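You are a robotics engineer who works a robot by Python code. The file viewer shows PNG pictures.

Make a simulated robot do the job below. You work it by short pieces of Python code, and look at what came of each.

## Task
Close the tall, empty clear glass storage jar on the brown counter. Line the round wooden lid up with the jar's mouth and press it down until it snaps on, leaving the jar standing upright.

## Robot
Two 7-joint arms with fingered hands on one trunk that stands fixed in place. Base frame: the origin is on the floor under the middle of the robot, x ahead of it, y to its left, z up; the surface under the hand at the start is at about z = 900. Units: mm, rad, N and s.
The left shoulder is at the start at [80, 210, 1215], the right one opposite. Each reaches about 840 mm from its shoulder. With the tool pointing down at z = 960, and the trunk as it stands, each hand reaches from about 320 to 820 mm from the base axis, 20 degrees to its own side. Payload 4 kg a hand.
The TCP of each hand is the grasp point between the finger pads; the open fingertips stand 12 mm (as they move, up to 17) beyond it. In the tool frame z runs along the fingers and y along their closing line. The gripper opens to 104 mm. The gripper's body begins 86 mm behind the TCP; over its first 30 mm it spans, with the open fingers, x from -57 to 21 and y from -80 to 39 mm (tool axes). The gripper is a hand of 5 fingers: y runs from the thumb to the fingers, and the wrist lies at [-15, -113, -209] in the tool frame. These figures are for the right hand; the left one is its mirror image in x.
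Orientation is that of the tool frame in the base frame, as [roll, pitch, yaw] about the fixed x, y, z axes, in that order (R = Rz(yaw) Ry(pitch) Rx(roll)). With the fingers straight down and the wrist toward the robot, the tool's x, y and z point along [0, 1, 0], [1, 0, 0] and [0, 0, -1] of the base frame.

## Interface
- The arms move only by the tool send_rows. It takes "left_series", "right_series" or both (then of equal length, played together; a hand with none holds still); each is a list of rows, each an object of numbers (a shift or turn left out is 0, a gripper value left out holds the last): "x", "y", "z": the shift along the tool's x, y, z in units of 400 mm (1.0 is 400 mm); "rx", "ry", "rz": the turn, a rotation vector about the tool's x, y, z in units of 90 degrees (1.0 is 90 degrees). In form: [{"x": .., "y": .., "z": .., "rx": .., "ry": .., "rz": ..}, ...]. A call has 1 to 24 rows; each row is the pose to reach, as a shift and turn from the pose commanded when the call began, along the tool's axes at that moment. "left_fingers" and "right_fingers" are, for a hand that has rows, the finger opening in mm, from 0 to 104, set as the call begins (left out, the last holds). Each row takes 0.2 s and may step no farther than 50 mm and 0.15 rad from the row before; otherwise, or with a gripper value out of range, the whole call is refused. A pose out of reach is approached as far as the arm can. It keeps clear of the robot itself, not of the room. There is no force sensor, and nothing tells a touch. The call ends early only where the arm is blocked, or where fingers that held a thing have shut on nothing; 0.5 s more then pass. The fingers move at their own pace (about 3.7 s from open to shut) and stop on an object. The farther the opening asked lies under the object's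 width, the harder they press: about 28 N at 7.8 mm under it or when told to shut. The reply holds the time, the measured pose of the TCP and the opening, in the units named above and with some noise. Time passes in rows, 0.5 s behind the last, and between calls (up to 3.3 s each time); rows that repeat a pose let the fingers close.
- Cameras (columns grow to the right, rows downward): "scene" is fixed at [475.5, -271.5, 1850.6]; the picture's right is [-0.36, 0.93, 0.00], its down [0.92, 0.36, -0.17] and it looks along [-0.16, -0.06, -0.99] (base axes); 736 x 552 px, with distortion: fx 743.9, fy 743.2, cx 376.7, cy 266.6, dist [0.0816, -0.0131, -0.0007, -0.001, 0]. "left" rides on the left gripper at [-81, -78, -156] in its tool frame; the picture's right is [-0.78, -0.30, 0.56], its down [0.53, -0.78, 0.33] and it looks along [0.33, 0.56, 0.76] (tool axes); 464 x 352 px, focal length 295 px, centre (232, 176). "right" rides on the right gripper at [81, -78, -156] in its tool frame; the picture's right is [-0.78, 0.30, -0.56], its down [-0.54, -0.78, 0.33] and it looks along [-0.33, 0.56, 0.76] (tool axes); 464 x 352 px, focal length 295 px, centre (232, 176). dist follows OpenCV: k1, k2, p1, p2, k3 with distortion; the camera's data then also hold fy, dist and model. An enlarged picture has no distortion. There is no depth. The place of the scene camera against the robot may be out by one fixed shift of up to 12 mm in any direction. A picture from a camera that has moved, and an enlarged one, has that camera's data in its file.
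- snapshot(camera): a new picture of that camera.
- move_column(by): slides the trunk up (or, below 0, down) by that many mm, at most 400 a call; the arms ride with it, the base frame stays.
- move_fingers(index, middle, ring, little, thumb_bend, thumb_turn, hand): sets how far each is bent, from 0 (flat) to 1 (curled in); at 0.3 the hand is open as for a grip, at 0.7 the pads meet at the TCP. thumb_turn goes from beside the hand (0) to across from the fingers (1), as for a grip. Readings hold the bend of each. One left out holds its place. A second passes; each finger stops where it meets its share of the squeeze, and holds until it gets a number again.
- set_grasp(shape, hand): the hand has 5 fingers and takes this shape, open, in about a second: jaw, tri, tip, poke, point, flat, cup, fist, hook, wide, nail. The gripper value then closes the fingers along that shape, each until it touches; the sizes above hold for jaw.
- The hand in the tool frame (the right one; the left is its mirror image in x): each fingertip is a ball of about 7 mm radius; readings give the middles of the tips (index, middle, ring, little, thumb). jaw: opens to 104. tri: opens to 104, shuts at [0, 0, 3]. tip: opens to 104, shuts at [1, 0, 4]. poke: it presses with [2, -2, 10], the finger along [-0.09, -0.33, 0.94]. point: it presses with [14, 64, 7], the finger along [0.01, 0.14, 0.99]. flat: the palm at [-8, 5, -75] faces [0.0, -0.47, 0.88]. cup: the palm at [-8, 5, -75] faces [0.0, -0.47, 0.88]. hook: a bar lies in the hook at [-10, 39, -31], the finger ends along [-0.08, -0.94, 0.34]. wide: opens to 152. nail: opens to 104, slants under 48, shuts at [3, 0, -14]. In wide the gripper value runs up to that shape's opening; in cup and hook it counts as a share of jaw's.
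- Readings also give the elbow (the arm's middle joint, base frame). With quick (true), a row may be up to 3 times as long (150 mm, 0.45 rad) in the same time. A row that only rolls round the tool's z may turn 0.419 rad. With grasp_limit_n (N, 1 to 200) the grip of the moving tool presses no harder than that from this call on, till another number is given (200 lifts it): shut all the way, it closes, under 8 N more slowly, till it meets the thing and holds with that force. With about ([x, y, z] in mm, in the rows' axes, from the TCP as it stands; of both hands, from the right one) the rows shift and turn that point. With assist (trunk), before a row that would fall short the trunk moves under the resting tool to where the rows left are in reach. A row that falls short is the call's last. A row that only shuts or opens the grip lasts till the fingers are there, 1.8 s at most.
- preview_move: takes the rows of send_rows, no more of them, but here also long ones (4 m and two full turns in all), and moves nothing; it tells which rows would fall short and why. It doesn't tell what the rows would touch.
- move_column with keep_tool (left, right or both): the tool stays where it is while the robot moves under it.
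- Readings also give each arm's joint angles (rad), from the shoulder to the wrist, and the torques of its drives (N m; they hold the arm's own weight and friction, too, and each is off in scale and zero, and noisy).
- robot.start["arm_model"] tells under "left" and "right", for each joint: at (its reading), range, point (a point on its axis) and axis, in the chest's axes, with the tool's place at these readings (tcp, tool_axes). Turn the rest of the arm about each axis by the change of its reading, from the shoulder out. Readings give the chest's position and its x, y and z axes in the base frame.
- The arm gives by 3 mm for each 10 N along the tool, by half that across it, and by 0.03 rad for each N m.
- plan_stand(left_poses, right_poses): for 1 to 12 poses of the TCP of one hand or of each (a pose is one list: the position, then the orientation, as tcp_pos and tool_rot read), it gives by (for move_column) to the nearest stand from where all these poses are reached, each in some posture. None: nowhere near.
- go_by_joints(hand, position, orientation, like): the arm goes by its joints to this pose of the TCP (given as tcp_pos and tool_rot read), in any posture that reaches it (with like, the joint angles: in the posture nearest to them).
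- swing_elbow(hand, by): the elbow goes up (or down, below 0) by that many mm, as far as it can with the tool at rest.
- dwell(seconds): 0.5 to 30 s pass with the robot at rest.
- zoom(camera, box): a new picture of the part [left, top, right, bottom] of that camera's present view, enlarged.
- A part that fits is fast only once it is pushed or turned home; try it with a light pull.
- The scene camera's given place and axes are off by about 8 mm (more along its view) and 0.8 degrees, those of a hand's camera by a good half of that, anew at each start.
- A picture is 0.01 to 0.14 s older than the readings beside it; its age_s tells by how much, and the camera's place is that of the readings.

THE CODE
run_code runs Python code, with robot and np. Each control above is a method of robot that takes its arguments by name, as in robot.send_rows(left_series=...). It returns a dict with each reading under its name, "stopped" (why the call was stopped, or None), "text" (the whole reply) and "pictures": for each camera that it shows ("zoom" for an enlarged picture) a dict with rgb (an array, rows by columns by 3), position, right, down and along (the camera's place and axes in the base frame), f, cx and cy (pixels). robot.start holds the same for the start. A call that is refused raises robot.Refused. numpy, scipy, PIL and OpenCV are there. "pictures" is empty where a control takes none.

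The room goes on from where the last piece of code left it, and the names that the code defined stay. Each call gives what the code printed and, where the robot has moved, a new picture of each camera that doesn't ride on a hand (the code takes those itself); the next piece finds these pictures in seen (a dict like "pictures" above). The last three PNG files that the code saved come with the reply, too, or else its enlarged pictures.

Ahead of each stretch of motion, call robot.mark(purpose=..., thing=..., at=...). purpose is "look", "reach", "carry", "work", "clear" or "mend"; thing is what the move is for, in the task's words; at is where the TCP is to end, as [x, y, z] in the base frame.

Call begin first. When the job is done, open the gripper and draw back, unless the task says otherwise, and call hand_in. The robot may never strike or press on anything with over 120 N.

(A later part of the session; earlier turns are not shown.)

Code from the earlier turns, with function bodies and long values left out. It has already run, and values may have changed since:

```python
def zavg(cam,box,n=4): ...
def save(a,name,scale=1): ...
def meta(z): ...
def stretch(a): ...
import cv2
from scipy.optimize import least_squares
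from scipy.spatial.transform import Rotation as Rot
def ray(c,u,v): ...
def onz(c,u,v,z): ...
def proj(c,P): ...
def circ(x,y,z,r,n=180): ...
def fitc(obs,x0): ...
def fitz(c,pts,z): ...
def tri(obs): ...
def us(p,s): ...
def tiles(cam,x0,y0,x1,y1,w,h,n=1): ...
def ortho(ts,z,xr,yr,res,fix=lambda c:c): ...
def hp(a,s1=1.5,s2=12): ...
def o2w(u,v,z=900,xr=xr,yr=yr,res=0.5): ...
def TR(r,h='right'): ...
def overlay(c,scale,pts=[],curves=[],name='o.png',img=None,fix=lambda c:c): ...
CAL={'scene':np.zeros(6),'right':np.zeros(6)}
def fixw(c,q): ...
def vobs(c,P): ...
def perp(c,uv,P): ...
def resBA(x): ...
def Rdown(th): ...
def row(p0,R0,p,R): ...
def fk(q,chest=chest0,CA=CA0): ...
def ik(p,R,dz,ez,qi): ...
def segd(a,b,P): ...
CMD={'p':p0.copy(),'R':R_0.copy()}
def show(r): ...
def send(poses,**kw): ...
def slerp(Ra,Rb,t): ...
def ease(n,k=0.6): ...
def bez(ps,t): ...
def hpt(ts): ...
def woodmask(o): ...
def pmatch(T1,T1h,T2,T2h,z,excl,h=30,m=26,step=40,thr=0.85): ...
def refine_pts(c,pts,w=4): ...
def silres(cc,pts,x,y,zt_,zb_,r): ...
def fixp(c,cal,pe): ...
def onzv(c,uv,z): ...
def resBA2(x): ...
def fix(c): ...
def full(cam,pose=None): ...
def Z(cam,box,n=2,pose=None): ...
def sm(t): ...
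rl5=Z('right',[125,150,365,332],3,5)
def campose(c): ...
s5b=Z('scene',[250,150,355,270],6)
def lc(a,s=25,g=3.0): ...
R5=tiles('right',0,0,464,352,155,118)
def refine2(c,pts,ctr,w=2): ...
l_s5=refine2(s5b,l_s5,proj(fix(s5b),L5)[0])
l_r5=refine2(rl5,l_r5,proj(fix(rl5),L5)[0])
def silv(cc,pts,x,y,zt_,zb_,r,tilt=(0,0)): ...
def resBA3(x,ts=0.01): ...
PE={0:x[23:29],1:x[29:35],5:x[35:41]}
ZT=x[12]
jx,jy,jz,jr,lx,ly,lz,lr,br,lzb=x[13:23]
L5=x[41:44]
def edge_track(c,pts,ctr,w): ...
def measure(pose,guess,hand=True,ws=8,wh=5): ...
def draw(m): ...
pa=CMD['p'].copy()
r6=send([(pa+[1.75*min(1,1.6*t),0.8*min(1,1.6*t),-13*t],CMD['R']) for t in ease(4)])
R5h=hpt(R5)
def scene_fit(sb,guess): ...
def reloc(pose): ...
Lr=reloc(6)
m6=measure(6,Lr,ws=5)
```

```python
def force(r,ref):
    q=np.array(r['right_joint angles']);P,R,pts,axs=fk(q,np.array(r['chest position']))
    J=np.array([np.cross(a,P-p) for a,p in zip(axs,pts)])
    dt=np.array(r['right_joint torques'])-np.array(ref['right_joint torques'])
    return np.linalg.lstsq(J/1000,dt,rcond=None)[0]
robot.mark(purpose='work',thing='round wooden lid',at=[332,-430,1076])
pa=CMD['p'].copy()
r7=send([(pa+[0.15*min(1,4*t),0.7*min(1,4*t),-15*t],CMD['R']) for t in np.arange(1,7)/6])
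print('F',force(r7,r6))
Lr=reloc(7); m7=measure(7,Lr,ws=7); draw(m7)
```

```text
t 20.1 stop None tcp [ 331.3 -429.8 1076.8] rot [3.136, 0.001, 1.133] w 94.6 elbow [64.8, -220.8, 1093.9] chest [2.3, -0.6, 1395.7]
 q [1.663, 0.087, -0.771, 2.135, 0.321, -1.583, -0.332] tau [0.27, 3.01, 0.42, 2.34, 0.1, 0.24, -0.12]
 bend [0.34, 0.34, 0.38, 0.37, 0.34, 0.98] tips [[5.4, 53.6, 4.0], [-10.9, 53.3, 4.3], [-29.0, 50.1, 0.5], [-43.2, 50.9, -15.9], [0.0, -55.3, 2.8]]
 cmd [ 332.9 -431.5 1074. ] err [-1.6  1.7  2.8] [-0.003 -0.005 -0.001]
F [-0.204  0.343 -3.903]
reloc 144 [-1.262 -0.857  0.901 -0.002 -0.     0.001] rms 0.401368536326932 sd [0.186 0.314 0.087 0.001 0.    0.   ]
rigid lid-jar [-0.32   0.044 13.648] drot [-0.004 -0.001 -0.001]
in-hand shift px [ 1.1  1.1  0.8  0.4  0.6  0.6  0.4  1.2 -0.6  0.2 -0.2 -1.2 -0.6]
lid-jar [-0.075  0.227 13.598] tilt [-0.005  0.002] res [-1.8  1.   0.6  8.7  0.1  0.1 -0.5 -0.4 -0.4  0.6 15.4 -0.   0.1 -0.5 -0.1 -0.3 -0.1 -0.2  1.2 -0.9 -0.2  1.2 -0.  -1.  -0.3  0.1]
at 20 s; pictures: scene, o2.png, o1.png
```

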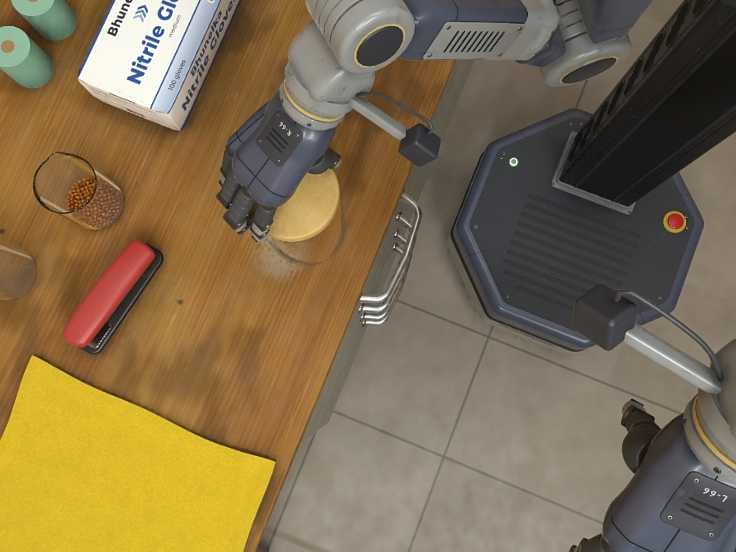

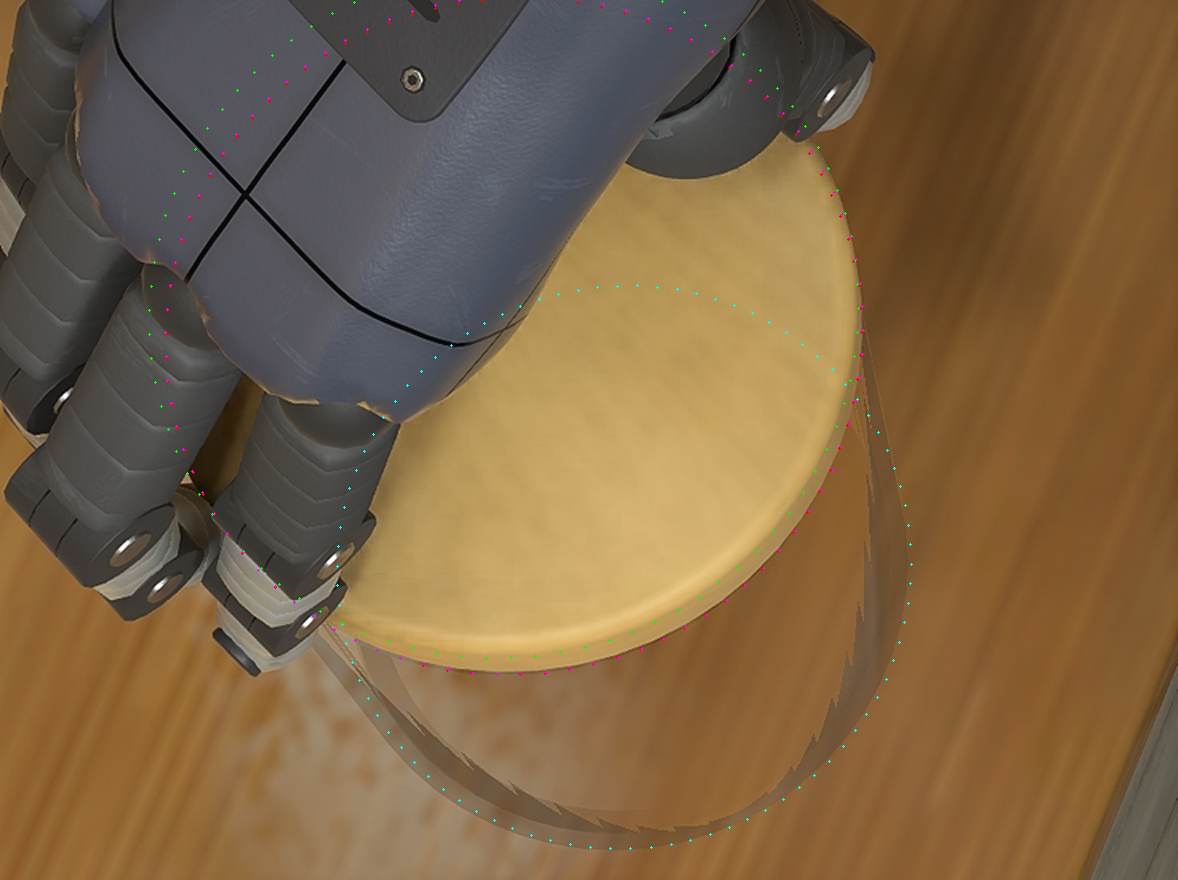

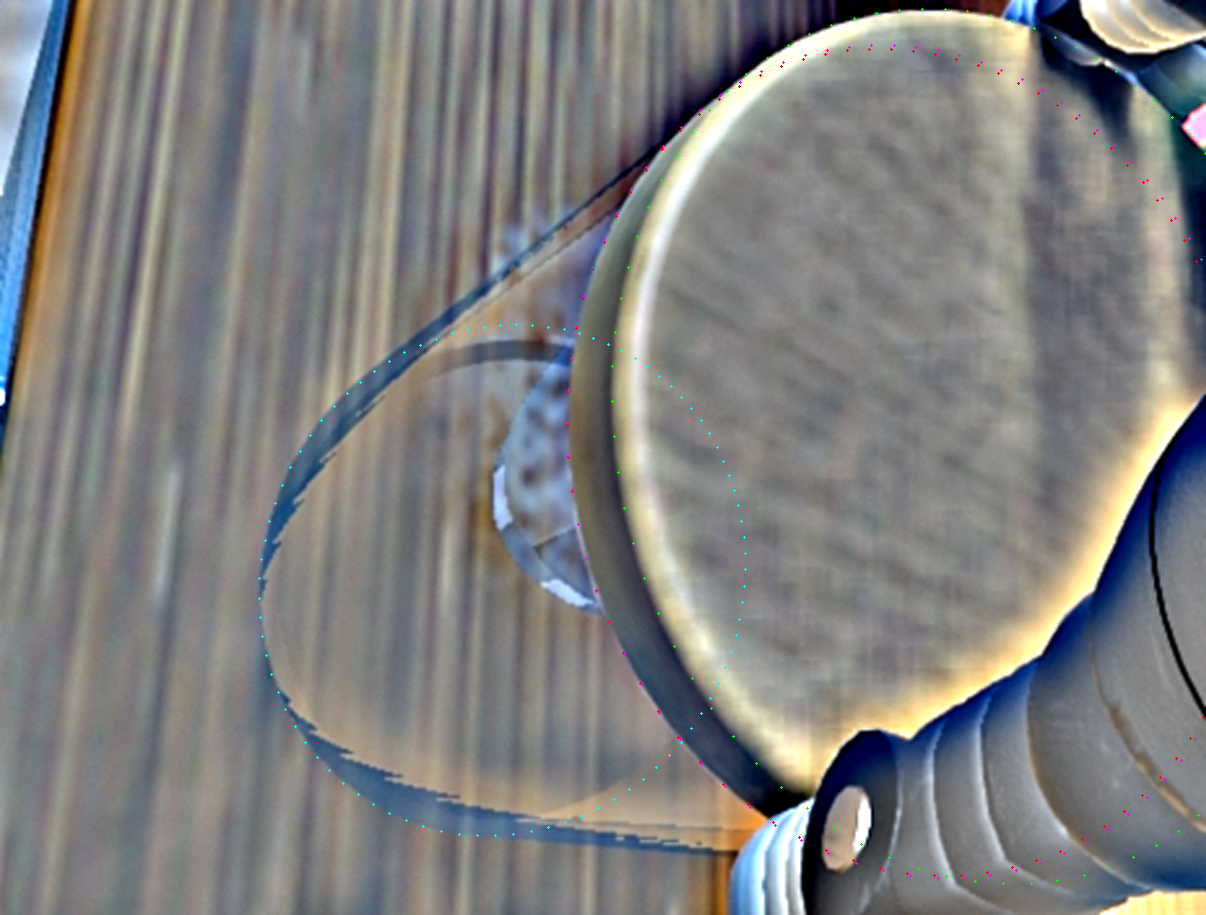

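```python
robot.mark(purpose='work',thing='round wooden lid',at=[332,-430,1074])
pa=CMD['p'].copy()
r8=send([(pa+[0.3*t,0,-7*t],CMD['R']) for t in np.arange(1,5)/4])
print('F',force(r8,r6))
Lr=reloc(8); m8=measure(8,m7['L'][:3]-[0,0,0.5],ws=5,wh=8); draw(m8)
```

```text
t 21.2 stop None tcp [ 331.9 -430.1 1075.3] rot [3.128, 0.006, 1.13] w 94.0 elbow [64.5, -218.2, 1094.9] chest [1.7, 1.3, 1394.9]
 q [1.662, 0.075, -0.77, 2.129, 0.311, -1.566, -0.34] tau [0.29, 1.14, -0.2, -0.43, -0.47, -0.93, -0.16]
 bend [0.34, 0.34, 0.37, 0.37, 0.34, 0.98] tips [[5.4, 53.6, 4.0], [-10.9, 53.3, 4.3], [-27.1, 50.5, 0.9], [-43.2, 50.9, -15.9], [-0.6, -54.8, 3.2]]
 cmd [ 333.2 -431.5 1067. ] err [-1.3  1.4  8.3] [-0.011 -0.01  -0.004]
F [ -0.885   1.346 -12.231]
reloc 143 [ 0.251 -1.969  0.612 -0.001 -0.001  0.   ] rms 0.4719592762067245 sd [0.182 0.338 0.087 0.001 0.    0.   ]
rigid lid-jar [ 0.067  0.113 11.673] drot [-0.008 -0.006 -0.003]
in-hand shift px [ 1.3  1.9 -0.  -1.  -1.5 -2.6 -1.3 -4.8 -3.2 -2.5  1.4  0.4  1. ]
lid-jar [ 1.204  1.349 13.885] tilt [-0.006  0.04 ] res [ 2.   7.4  0.4  4.5  2.6  5.7  1.8  7.   5.5  7.7  9.1 -5.4 -2.9 -8.6 -8.5 -8.1 -7.7 -3.2 -4.6 -0.9  0.2  2.  -0.4  0.4 -0.4  2.7]
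at 21 s; pictures: scene, o2.png, o1.png
```

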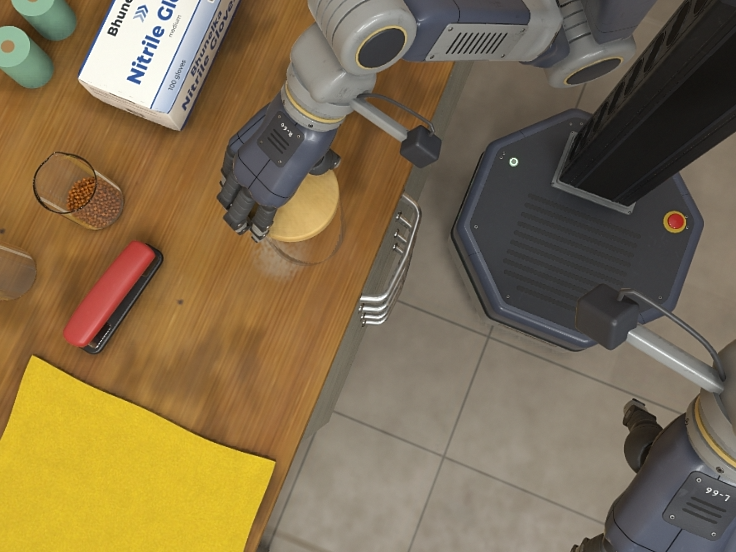

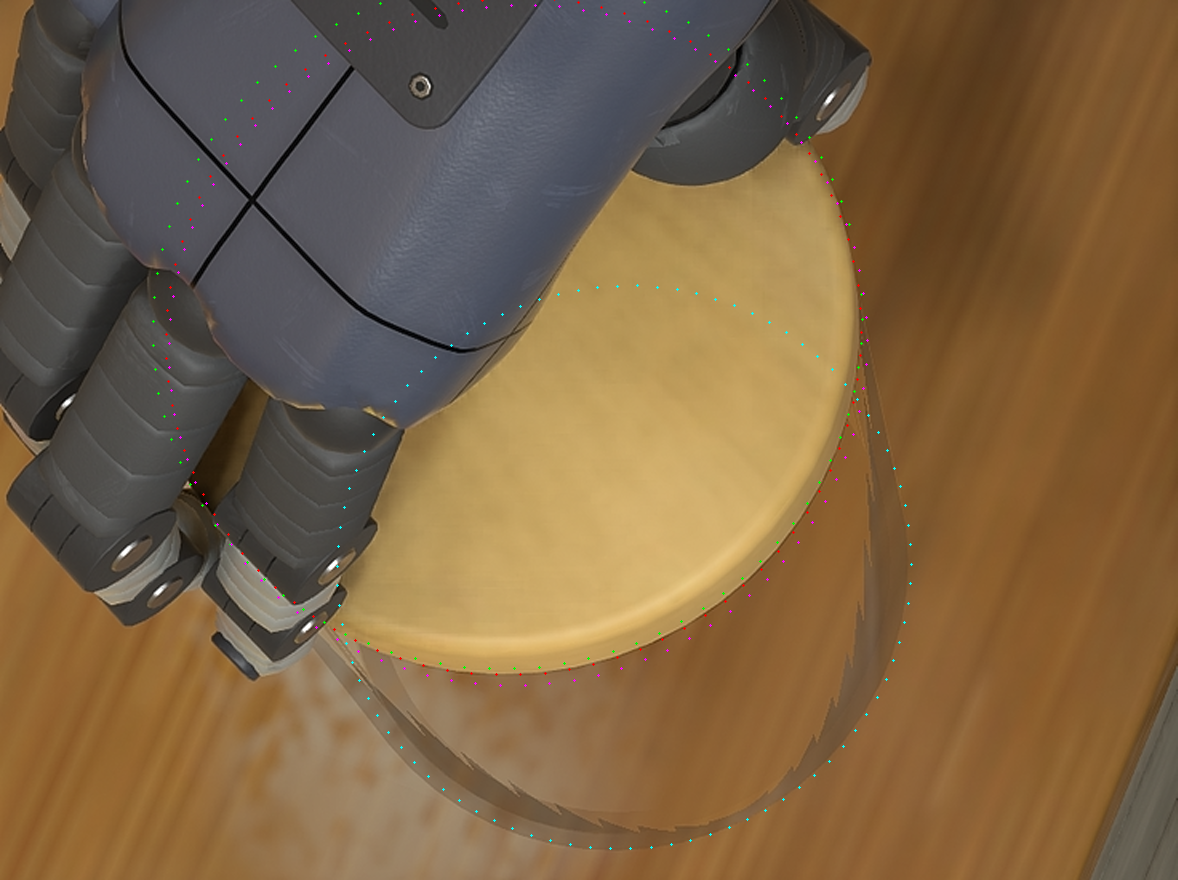

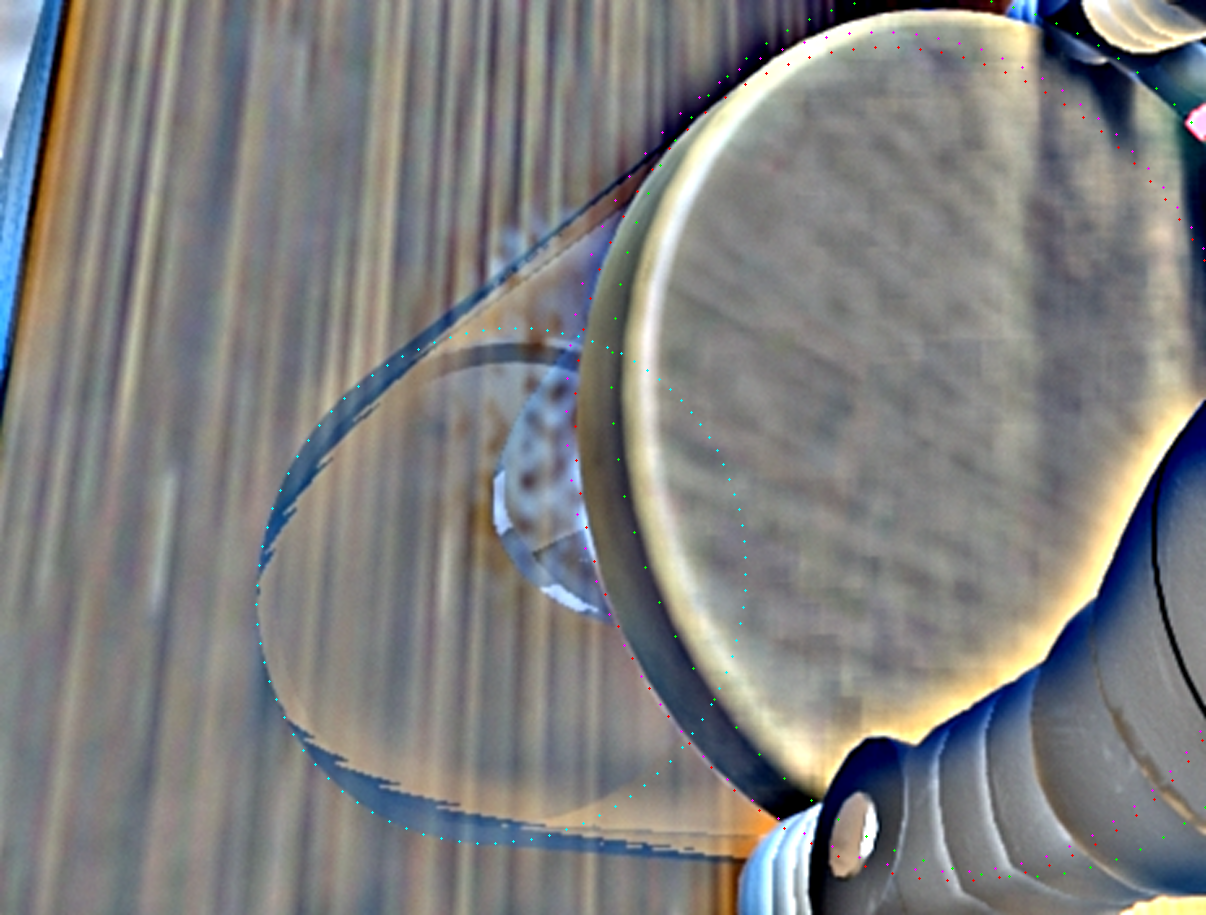

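```python
def track(a,b,box):
    x0,y0,x1,y1=box
    A=cv2.GaussianBlur(a['avg'].astype(np.float32).mean(2),(0,0),1.0)[y0:y1,x0:x1];B=cv2.GaussianBlur(b['avg'].astype(np.float32).mean(2),(0,0),1.0)
    W=np.array([[1,0,x0],[0,1,y0]],np.float32)
    cc,W=cv2.findTransformECC(A,B,W,cv2.MOTION_TRANSLATION,(3,100,1e-6),None,1); return np.round([W[0,2]-x0,W[1,2]-y0,cc],2)
LB=(260,240,540,435)
print('px per mm down',proj(fix(s5b),[jx,jy,jz])-proj(fix(s5b),[jx,jy,jz+1]))
print('7->8',track(m7['s'],m8['s'],LB))
e8=Z('right',[140,270,218,329],4,8)
pa=CMD['p'].copy();Ra=CMD['R'].copy();Rrest=Ra.copy()
Rb=Rot.from_rotvec([0.016,0.014,0.004]).as_matrix()@Ra
r9=send([(pa+[0,0,-11*t],slerp(Ra,Rb,t)) for t in np.arange(1,6)/5])
print('F',force(r9,r6))
s9=Z('scene',[250,150,355,270],4); g9=Z('right',[70,160,250,335],6,9); e9=Z('right',[140,270,218,329],4,9)
print('8->9',track(m8['s'],s9,LB),'base',track(m8['s'],s9,(280,440,560,540)))
save(s9['avg'],'o2.png',1.6); save(lc(g9['avg'],12,5),'o1.png',2.6); save(np.concatenate([lc(e8['avg'],20,4),lc(e9['avg'],20,4)],1),'o3.png',1.5)
```

```text
px per mm down [[0.514 1.078]]
7->8 [-1.38  1.4   1.  ]
t 22.4 stop None tcp [ 332.7 -429.7 1072.6] rot [3.136, 0.005, 1.135] w 94.0 elbow [65.1, -219.2, 1095.8] chest [-1.2, 1.9, 1396.0]
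 q [1.655, 0.082, -0.77, 2.11, 0.311, -1.559, -0.34] tau [-0.05, -1.54, -0.69, -5.44, -0.99, -1.43, -0.42]
 bend [0.33, 0.34, 0.37, 0.37, 0.34, 0.98] tips [[6.1, 54.3, 4.5], [-11.6, 54.4, 4.2], [-27.6, 50.3, -0.8], [-43.2, 50.9, -15.9], [-0.6, -54.8, 3.2]]
 cmd [ 333.2 -431.5 1056. ] err [-0.5  1.8 16.6] [-0.023 -0.017 -0.003]
F [  3.255  -0.92  -27.736]
8->9 [-0.33  0.78  1.  ] base [-0.35  0.68  0.99]
at 22 s; pictures: scene, o2.png, o1.png, o3.png
```

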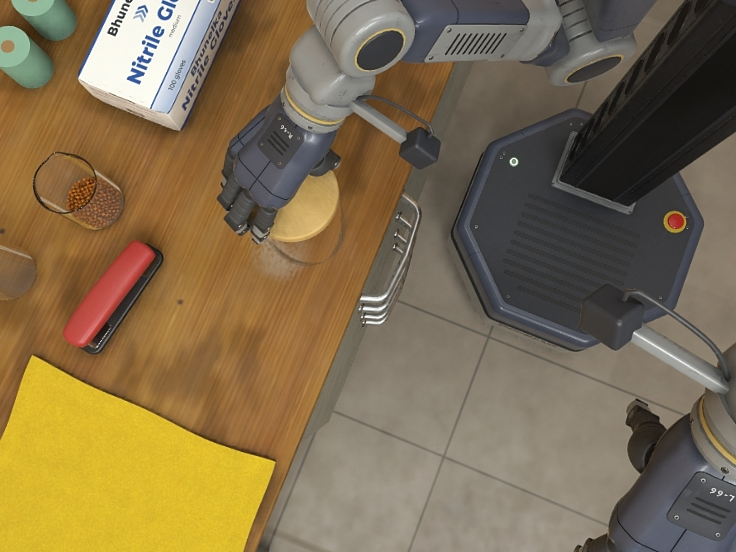

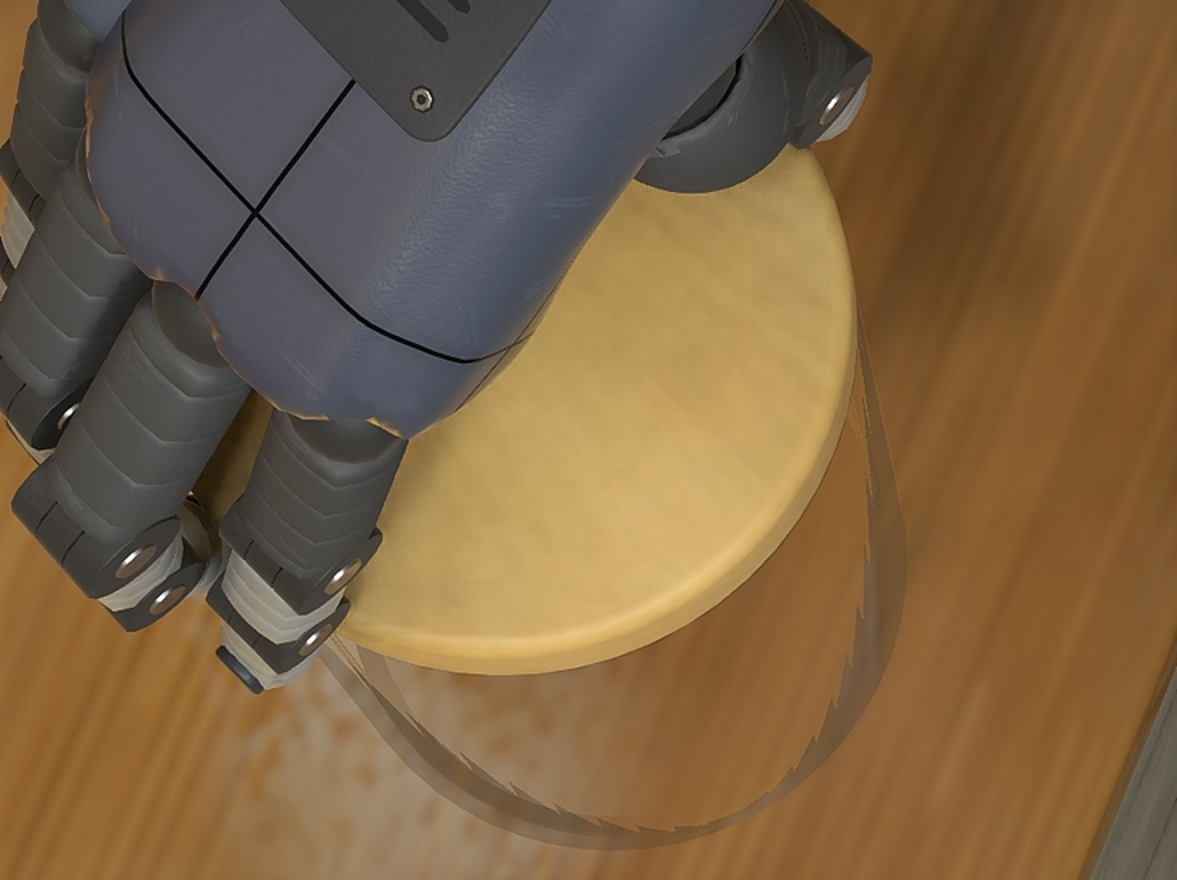

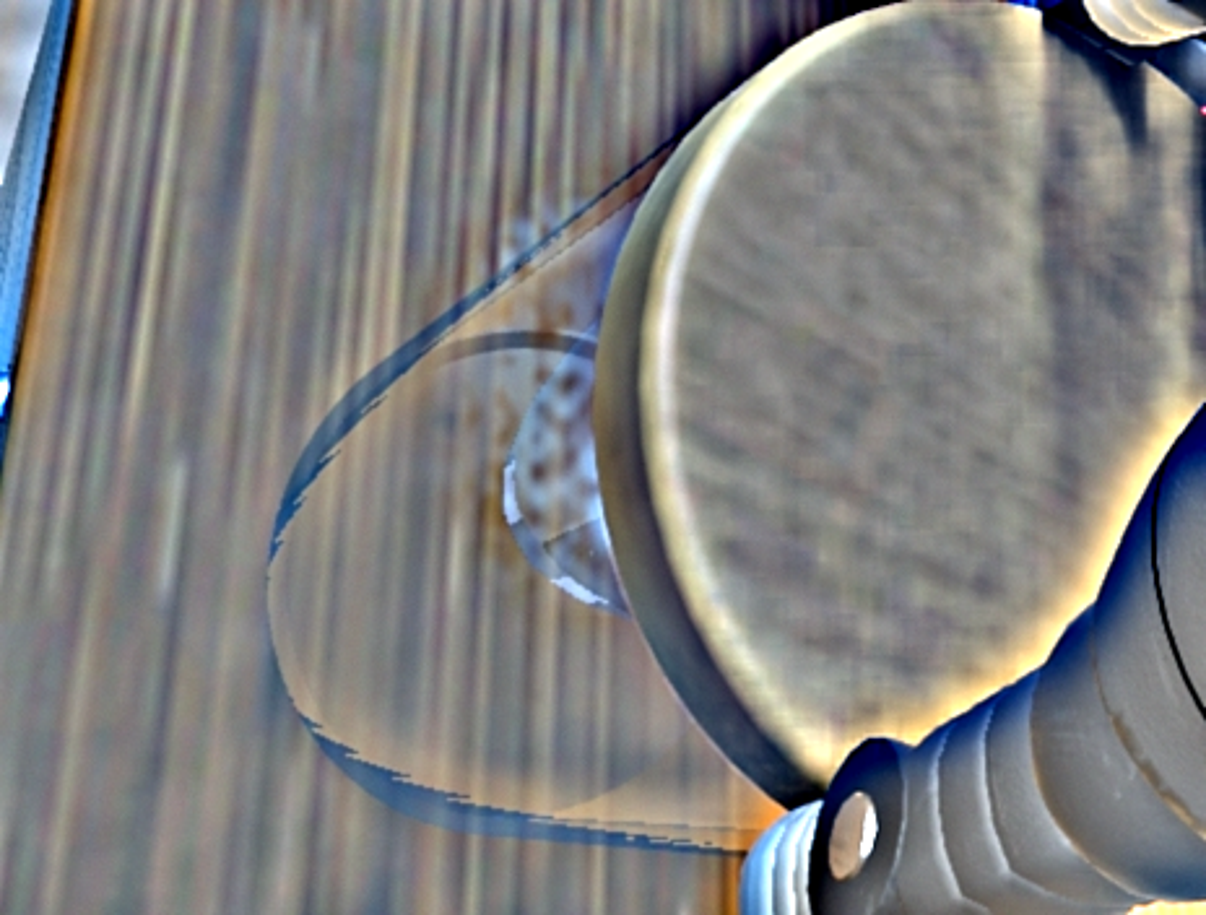

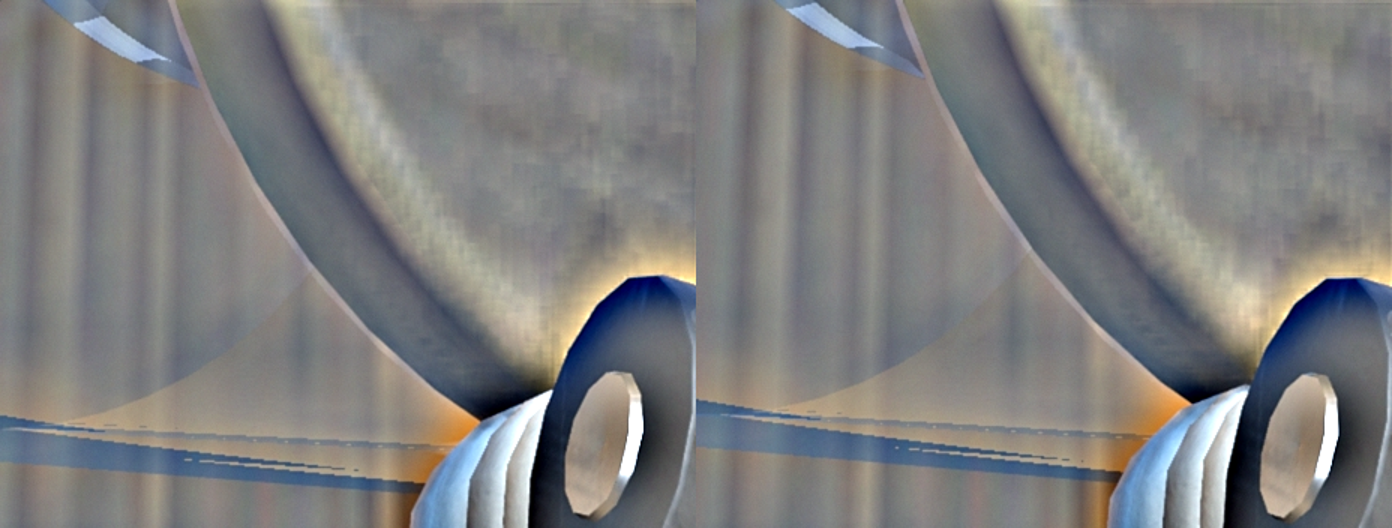

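```python
pa=CMD['p'].copy();Ra=CMD['R'].copy()
Rb=Rot.from_rotvec([0.007,0.008,0.0]).as_matrix()@Ra
r10=send([(pa+[-0.8*t,0,-8*t],slerp(Ra,Rb,t)) for t in np.arange(1,5)/4])
print('F',force(r10,r6))
s10=Z('scene',[250,150,355,270],4); g10=Z('right',[70,160,250,335],6,10); e10=Z('right',[140,270,218,329],4,10)
print('9->10',track(s9,s10,LB),'base',track(s9,s10,(280,440,560,540)))
save(s10['avg'],'o2.png',1.6); save(lc(g10['avg'],12,5),'o1.png',2.6); save(np.concatenate([lc(e9['avg'],20,4),lc(e10['avg'],20,4)],1),'o3.png',1.5)
```

```text
t 23.4 stop None tcp [ 331.4 -430.2 1069.5] rot [3.128, 0.003, 1.137] w 94.0 elbow [65.3, -210.8, 1091.2] chest [0.0, 4.5, 1395.8]
 q [1.66, 0.063, -0.761, 2.107, 0.314, -1.541, -0.365] tau [0.37, -2.93, -0.33, -8.85, -1.91, -2.46, -0.62]
 bend [0.32, 0.33, 0.37, 0.37, 0.34, 0.98] tips [[6.0, 57.4, 2.6], [-11.6, 54.8, 4.8], [-28.3, 51.6, 0.0], [-43.2, 50.9, -15.9], [0.2, -53.9, 2.4]]
 cmd [ 332.4 -431.5 1048. ] err [-1.   1.3 21.5] [-0.031 -0.033 -0.001]
F [  2.554  -2.134 -37.459]
9->10 [0.39 0.13 1.  ] base [-0.03  0.01  1.  ]
at 23 s; pictures: scene, o2.png, o1.png, o3.png
```

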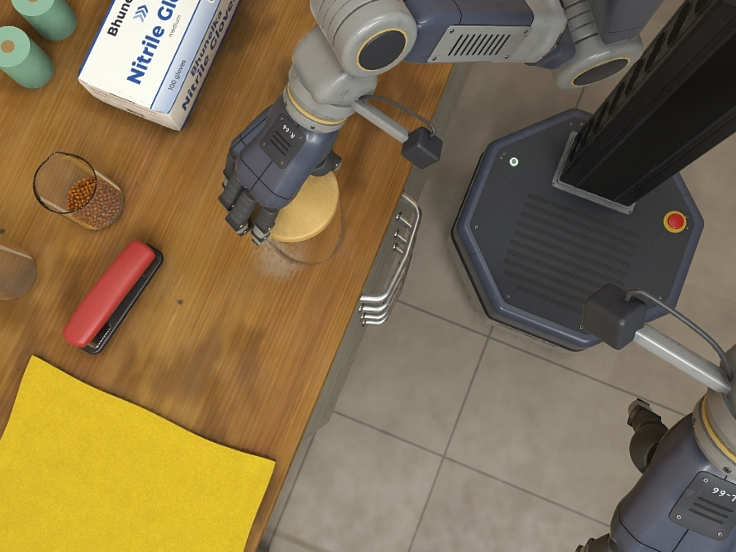

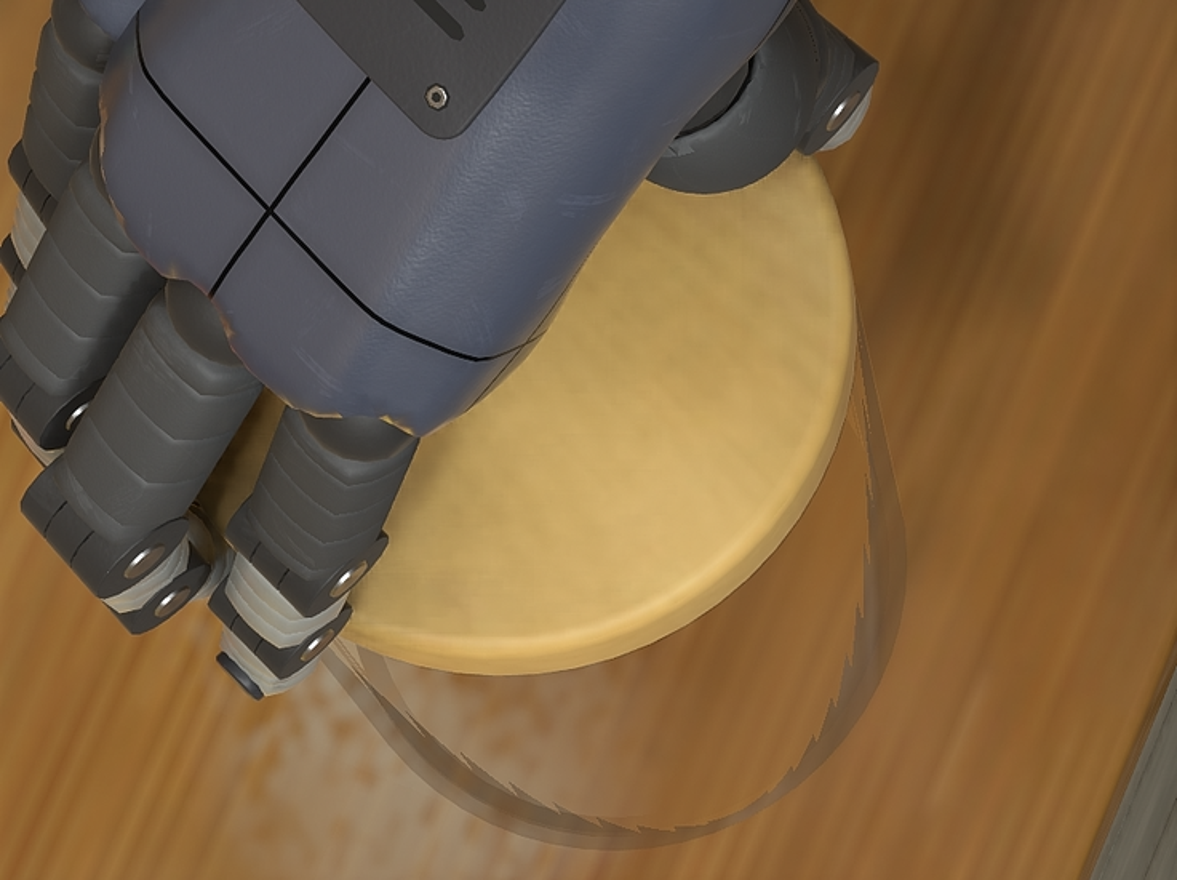

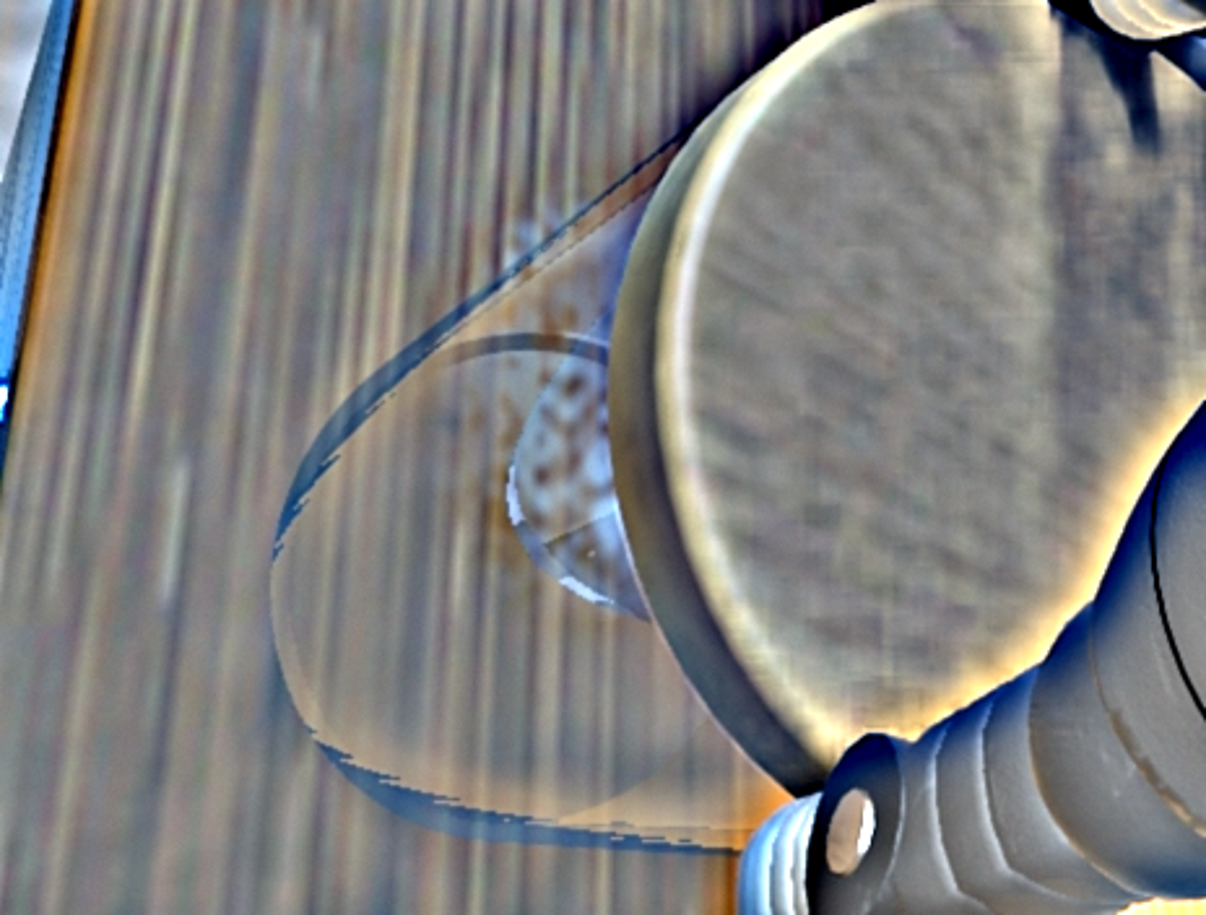

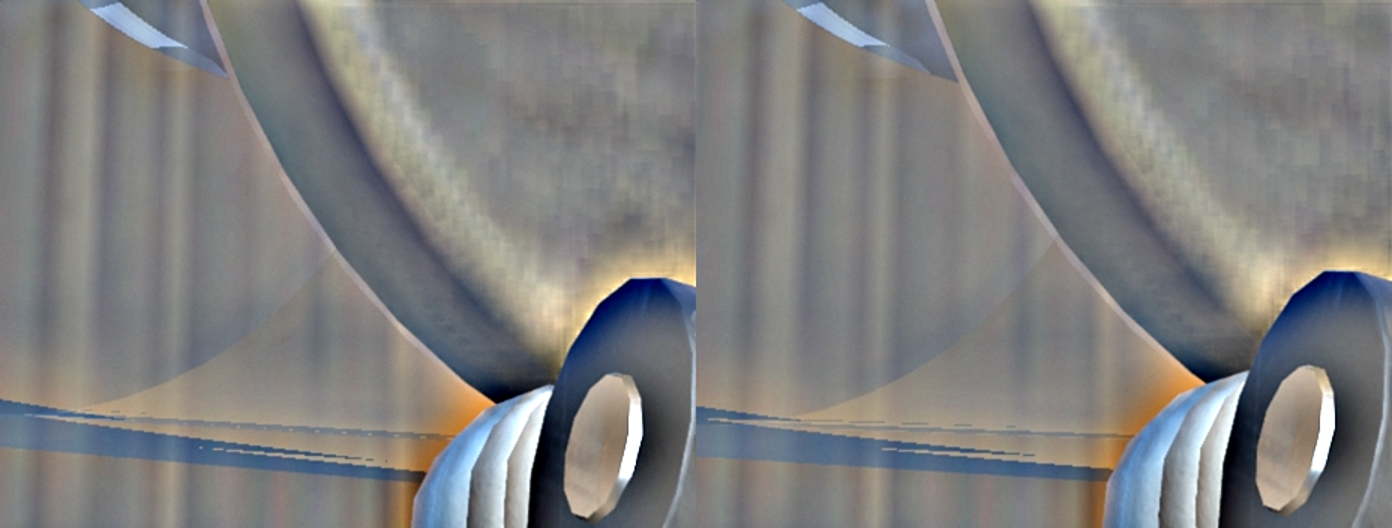

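```python
robot.mark(purpose='work',thing='round wooden lid',at=[332,-430,1084])
pa=CMD['p'].copy();Ra=CMD['R'].copy()
pb=np.array([332.9,-431.5,1070.])
r11=send([(pa+(pb-pa)*t,slerp(Ra,Rrest,t)) for t in ease(6,0.4)])
print('F',force(r11,r6))
s11=Z('scene',[250,150,355,270],4); g11=Z('right',[70,160,250,335],6,11); e11=Z('right',[140,270,218,329],4,11)
print('10->11',track(s10,s11,LB),'7->11',track(m7['s'],s11,LB))
Lr=reloc(11)
save(s11['avg'],'o2.png',1.6); save(lc(g11['avg'],12,5),'o1.png',2.6); save(np.concatenate([lc(e10['avg'],20,4),lc(e11['avg'],20,4)],1),'o3.png',1.5)
```

```text
t 25.3 stop None tcp [ 332.6 -430.2 1071.9] rot [3.136, 0.002, 1.136] w 94.7 elbow [66.1, -213.2, 1095.3] chest [3.0, -2.1, 1396.0]
 q [1.651, 0.066, -0.754, 2.128, 0.311, -1.567, -0.353] tau [0.91, 3.1, 0.67, 4.03, -0.03, 0.57, -0.13]
 bend [0.32, 0.33, 0.36, 0.37, 0.34, 0.98] tips [[7.4, 56.5, 3.2], [-11.6, 54.8, 4.8], [-28.3, 51.6, 0.0], [-43.2, 50.9, -15.9], [-0.4, -53.4, 3.2]]
 cmd [ 332.9 -431.5 1070. ] err [-0.3  1.3  1.9] [-0.004 -0.004  0.002]
F [-3.03   1.627  0.882]
10->11 [-4.71  2.47  0.99] 7->11 [-6.27  4.83  0.99]
reloc 145 [ 0.059 -0.49  -0.563  0.    -0.001  0.001] rms 0.36428275089678075 sd [0.174 0.315 0.086 0.001 0.    0.   ]
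rigid lid-jar [0.066 0.569 8.102] drot [-0.003  0.     0.001]
at 25 s; pictures: scene, o2.png, o1.png, o3.png
```

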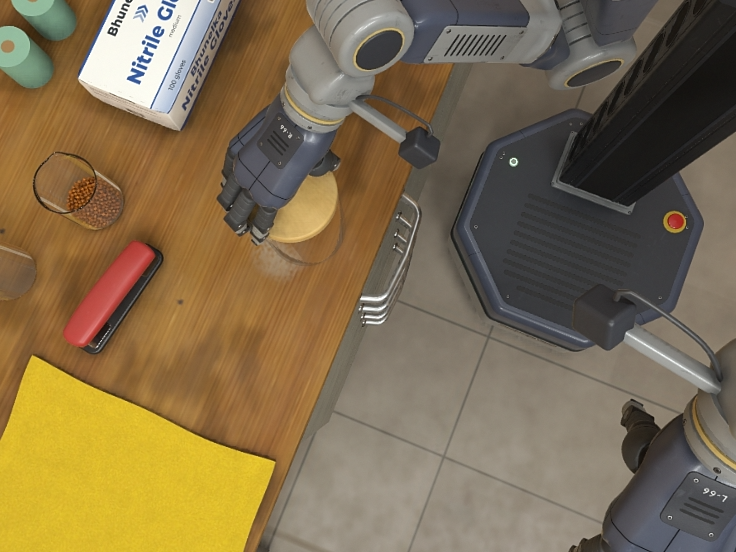

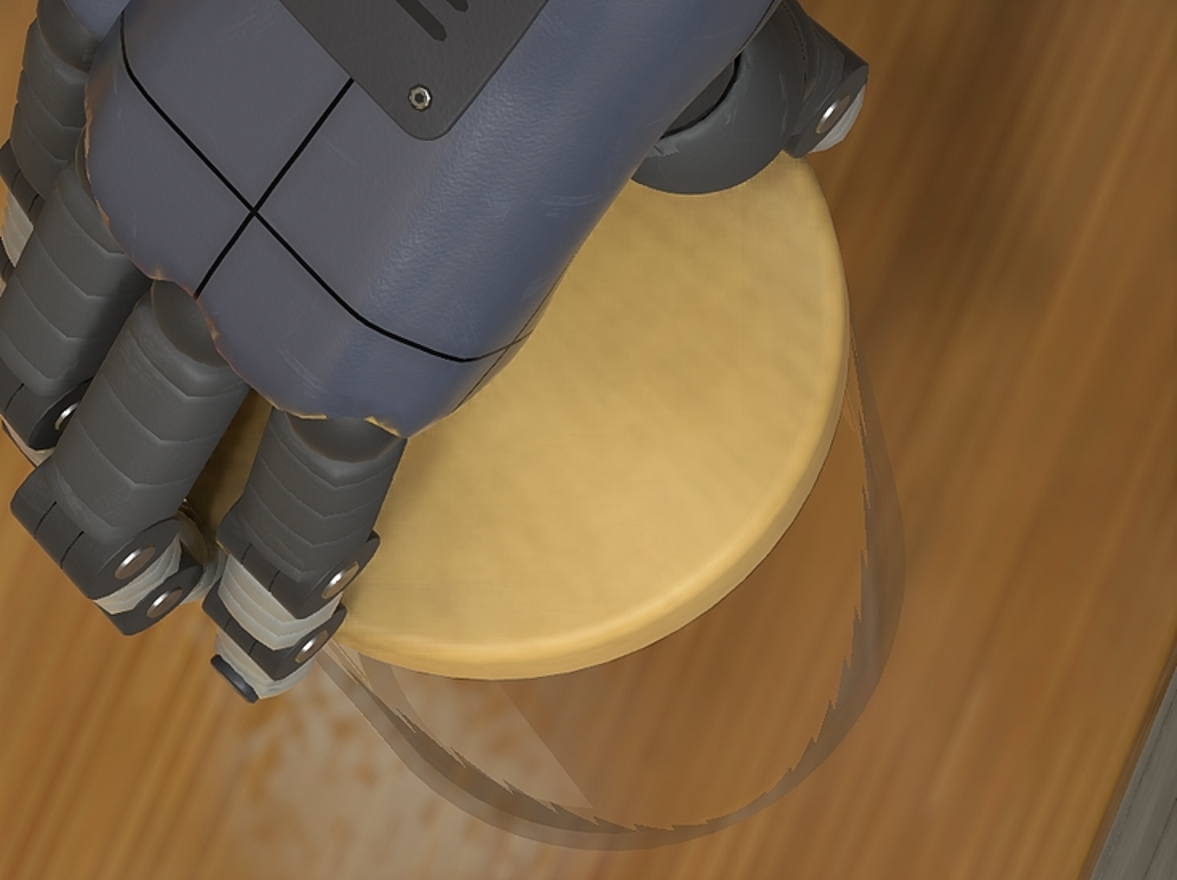

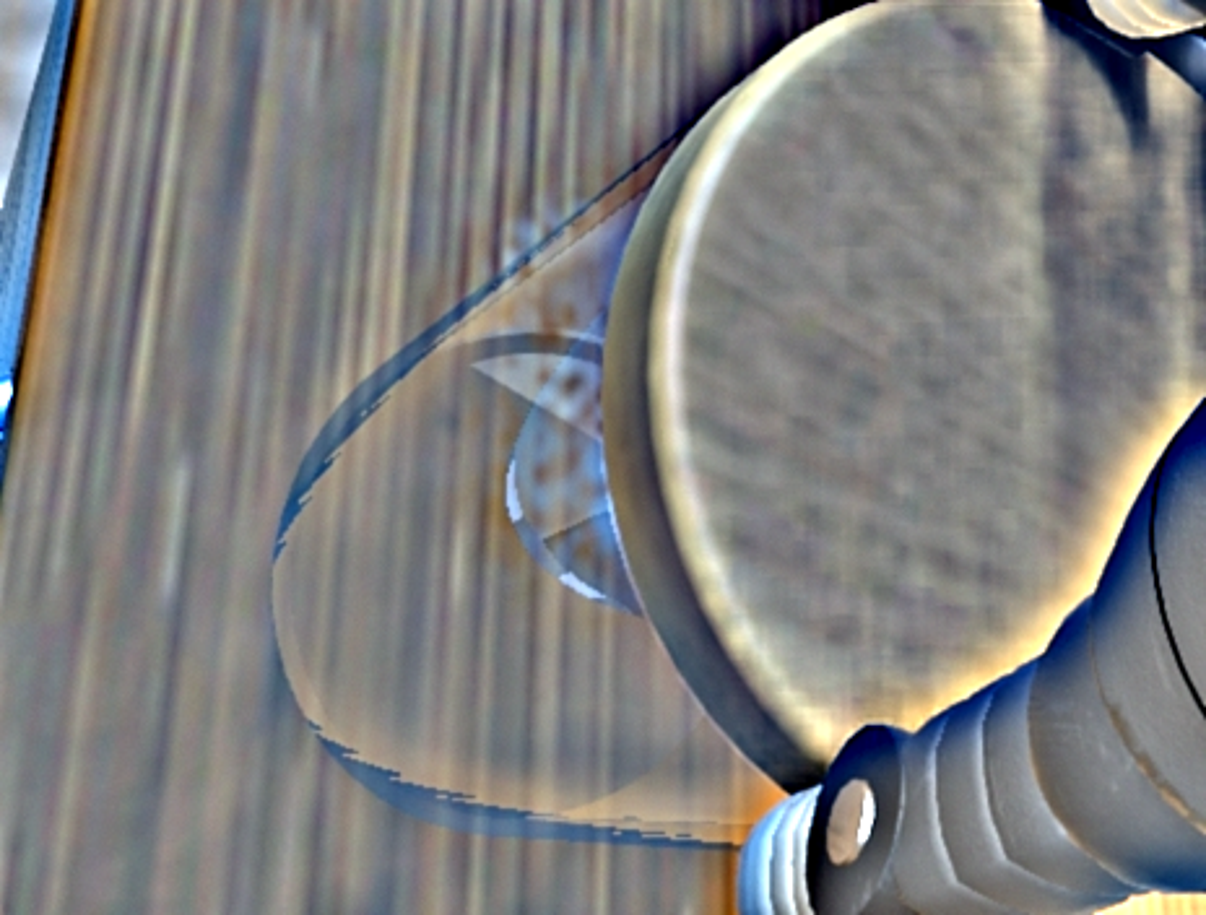

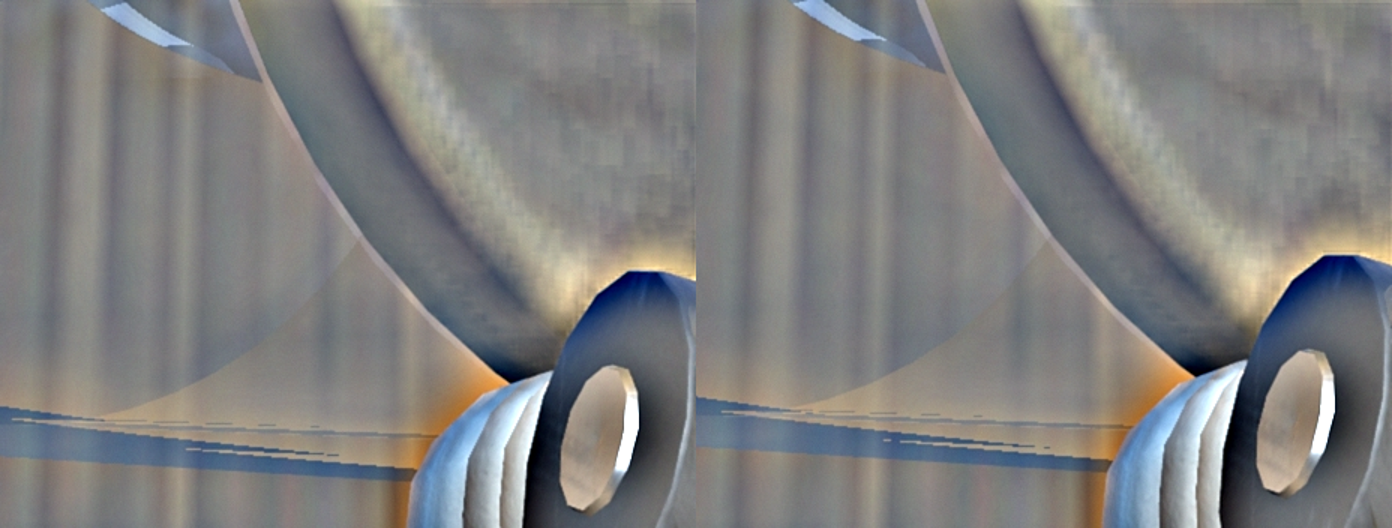

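```python
robot.mark(purpose='work',thing='round wooden lid',at=[332,-430,1085])
pa=CMD['p'].copy()
pb=np.array([332.6,-431.3,1077.])
r12=send([(pa+(pb-pa)*t,Rrest) for t in (0,0.1,0.55,1)],right_fingers=106)
s12=Z('scene',[250,150,355,270],3); e12=Z('right',[140,270,218,329],3,12); g12=Z('right',[70,160,250,335],4,12)
r13=send([(pb,Rrest)]*4,right_fingers=85,grasp_limit_n=20)
s13=Z('scene',[250,150,355,270],3); e13=Z('right',[140,270,218,329],3,13); g13=Z('right',[70,160,250,335],4,13)
r14=send([(pb+[0,0,8*t],Rrest) for t in ease(4,0.4)])
print('F',force(r14,r12))
s14=Z('scene',[250,150,355,270],3); e14=Z('right',[140,270,218,329],3,14); g14=Z('right',[70,160,250,335],4,14)
print('10->12',track(s10,s12,LB),'12->13',track(s12,s13,LB),'13->14',track(s13,s14,LB))
save(np.concatenate([s12['avg'],s14['avg']],1),'o2.png',1.0); save(np.concatenate([lc(g13['avg'],12,5),lc(g14['avg'],12,5)],1),'o1.png',1.6); save(np.concatenate([lc(e['avg'],20,4) for e in(e12,e13,e14)],1),'o3.png',1.1)
```

```text
t 27.4 stop None tcp [ 331.9 -429.3 1078.6] rot [3.141, 0.003, 1.135] w 104.5 elbow [63.2, -220.9, 1094.6] chest [2.8, -2.0, 1396.1]
 q [1.644, 0.089, -0.754, 2.14, 0.319, -1.593, -0.33] tau [0.23, 3.39, 0.31, 3.72, 0.29, 0.68, 0.04]
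 bend [0.3, 0.29, 0.29, 0.3, 0.3, 0.97] tips [[5.9, 59.1, 3.4], [-10.7, 60.7, 4.2], [-26.2, 60.3, -1.1], [-42.5, 57.2, -18.7], [0.0, -60.2, 0.7]]
 cmd [ 332.6 -431.3 1077. ] err [-0.7  2.   1.6] [-0.003  0.001  0.001]
t 29.1 stop None tcp [ 332.1 -429.2 1079. ] rot [3.14, 0.001, 1.138] w 93.9 elbow [66.6, -222.5, 1096.0] chest [2.9, -1.9, 1396.1]
 q [1.642, 0.091, -0.754, 2.14, 0.321, -1.595, -0.328] tau [0.44, 2.96, 0.31, 3.12, 0.01, 0.38, -0.07]
 bend [0.32, 0.33, 0.36, 0.4, 0.37, 0.98] tips [[5.5, 55.4, 3.2], [-10.9, 55.7, 3.5], [-27.7, 51.3, 0.6], [-42.0, 47.7, -13.5], [1.5, -51.7, 3.4]]
 cmd [ 332.6 -431.3 1077. ] err [-0.5  2.1  2. ] [-0.002 -0.001  0.004]
t 30.3 stop None tcp [ 331.1 -428.2 1085.6] rot [3.141, 0.001, 1.133] w 94.0 elbow [66.3, -227.8, 1095.8] chest [2.8, -2.1, 1396.1]
 q [1.634, 0.119, -0.752, 2.149, 0.332, -1.618, -0.302] tau [-0.26, 3.98, 0.38, 3.81, 0.41, 0.72, 0.0]
 bend [0.32, 0.33, 0.36, 0.39, 0.37, 0.98] tips [[6.1, 54.4, 4.2], [-11.1, 54.3, 4.3], [-27.7, 51.3, 0.6], [-42.6, 47.7, -14.9], [-0.3, -52.2, 3.5]]
 cmd [ 332.6 -431.3 1085. ] err [-1.5  3.1  0.6] [-0.001 -0.    -0.001]
F [ 1.243 -0.558  0.598]
10->12 [-0.9  -0.36  0.99] 12->13 [ 0.46 -0.83  1.  ] 13->14 [-4.04 -7.74  0.99]
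at 30 s; pictures: scene, o2.png, o1.png, o3.png
```

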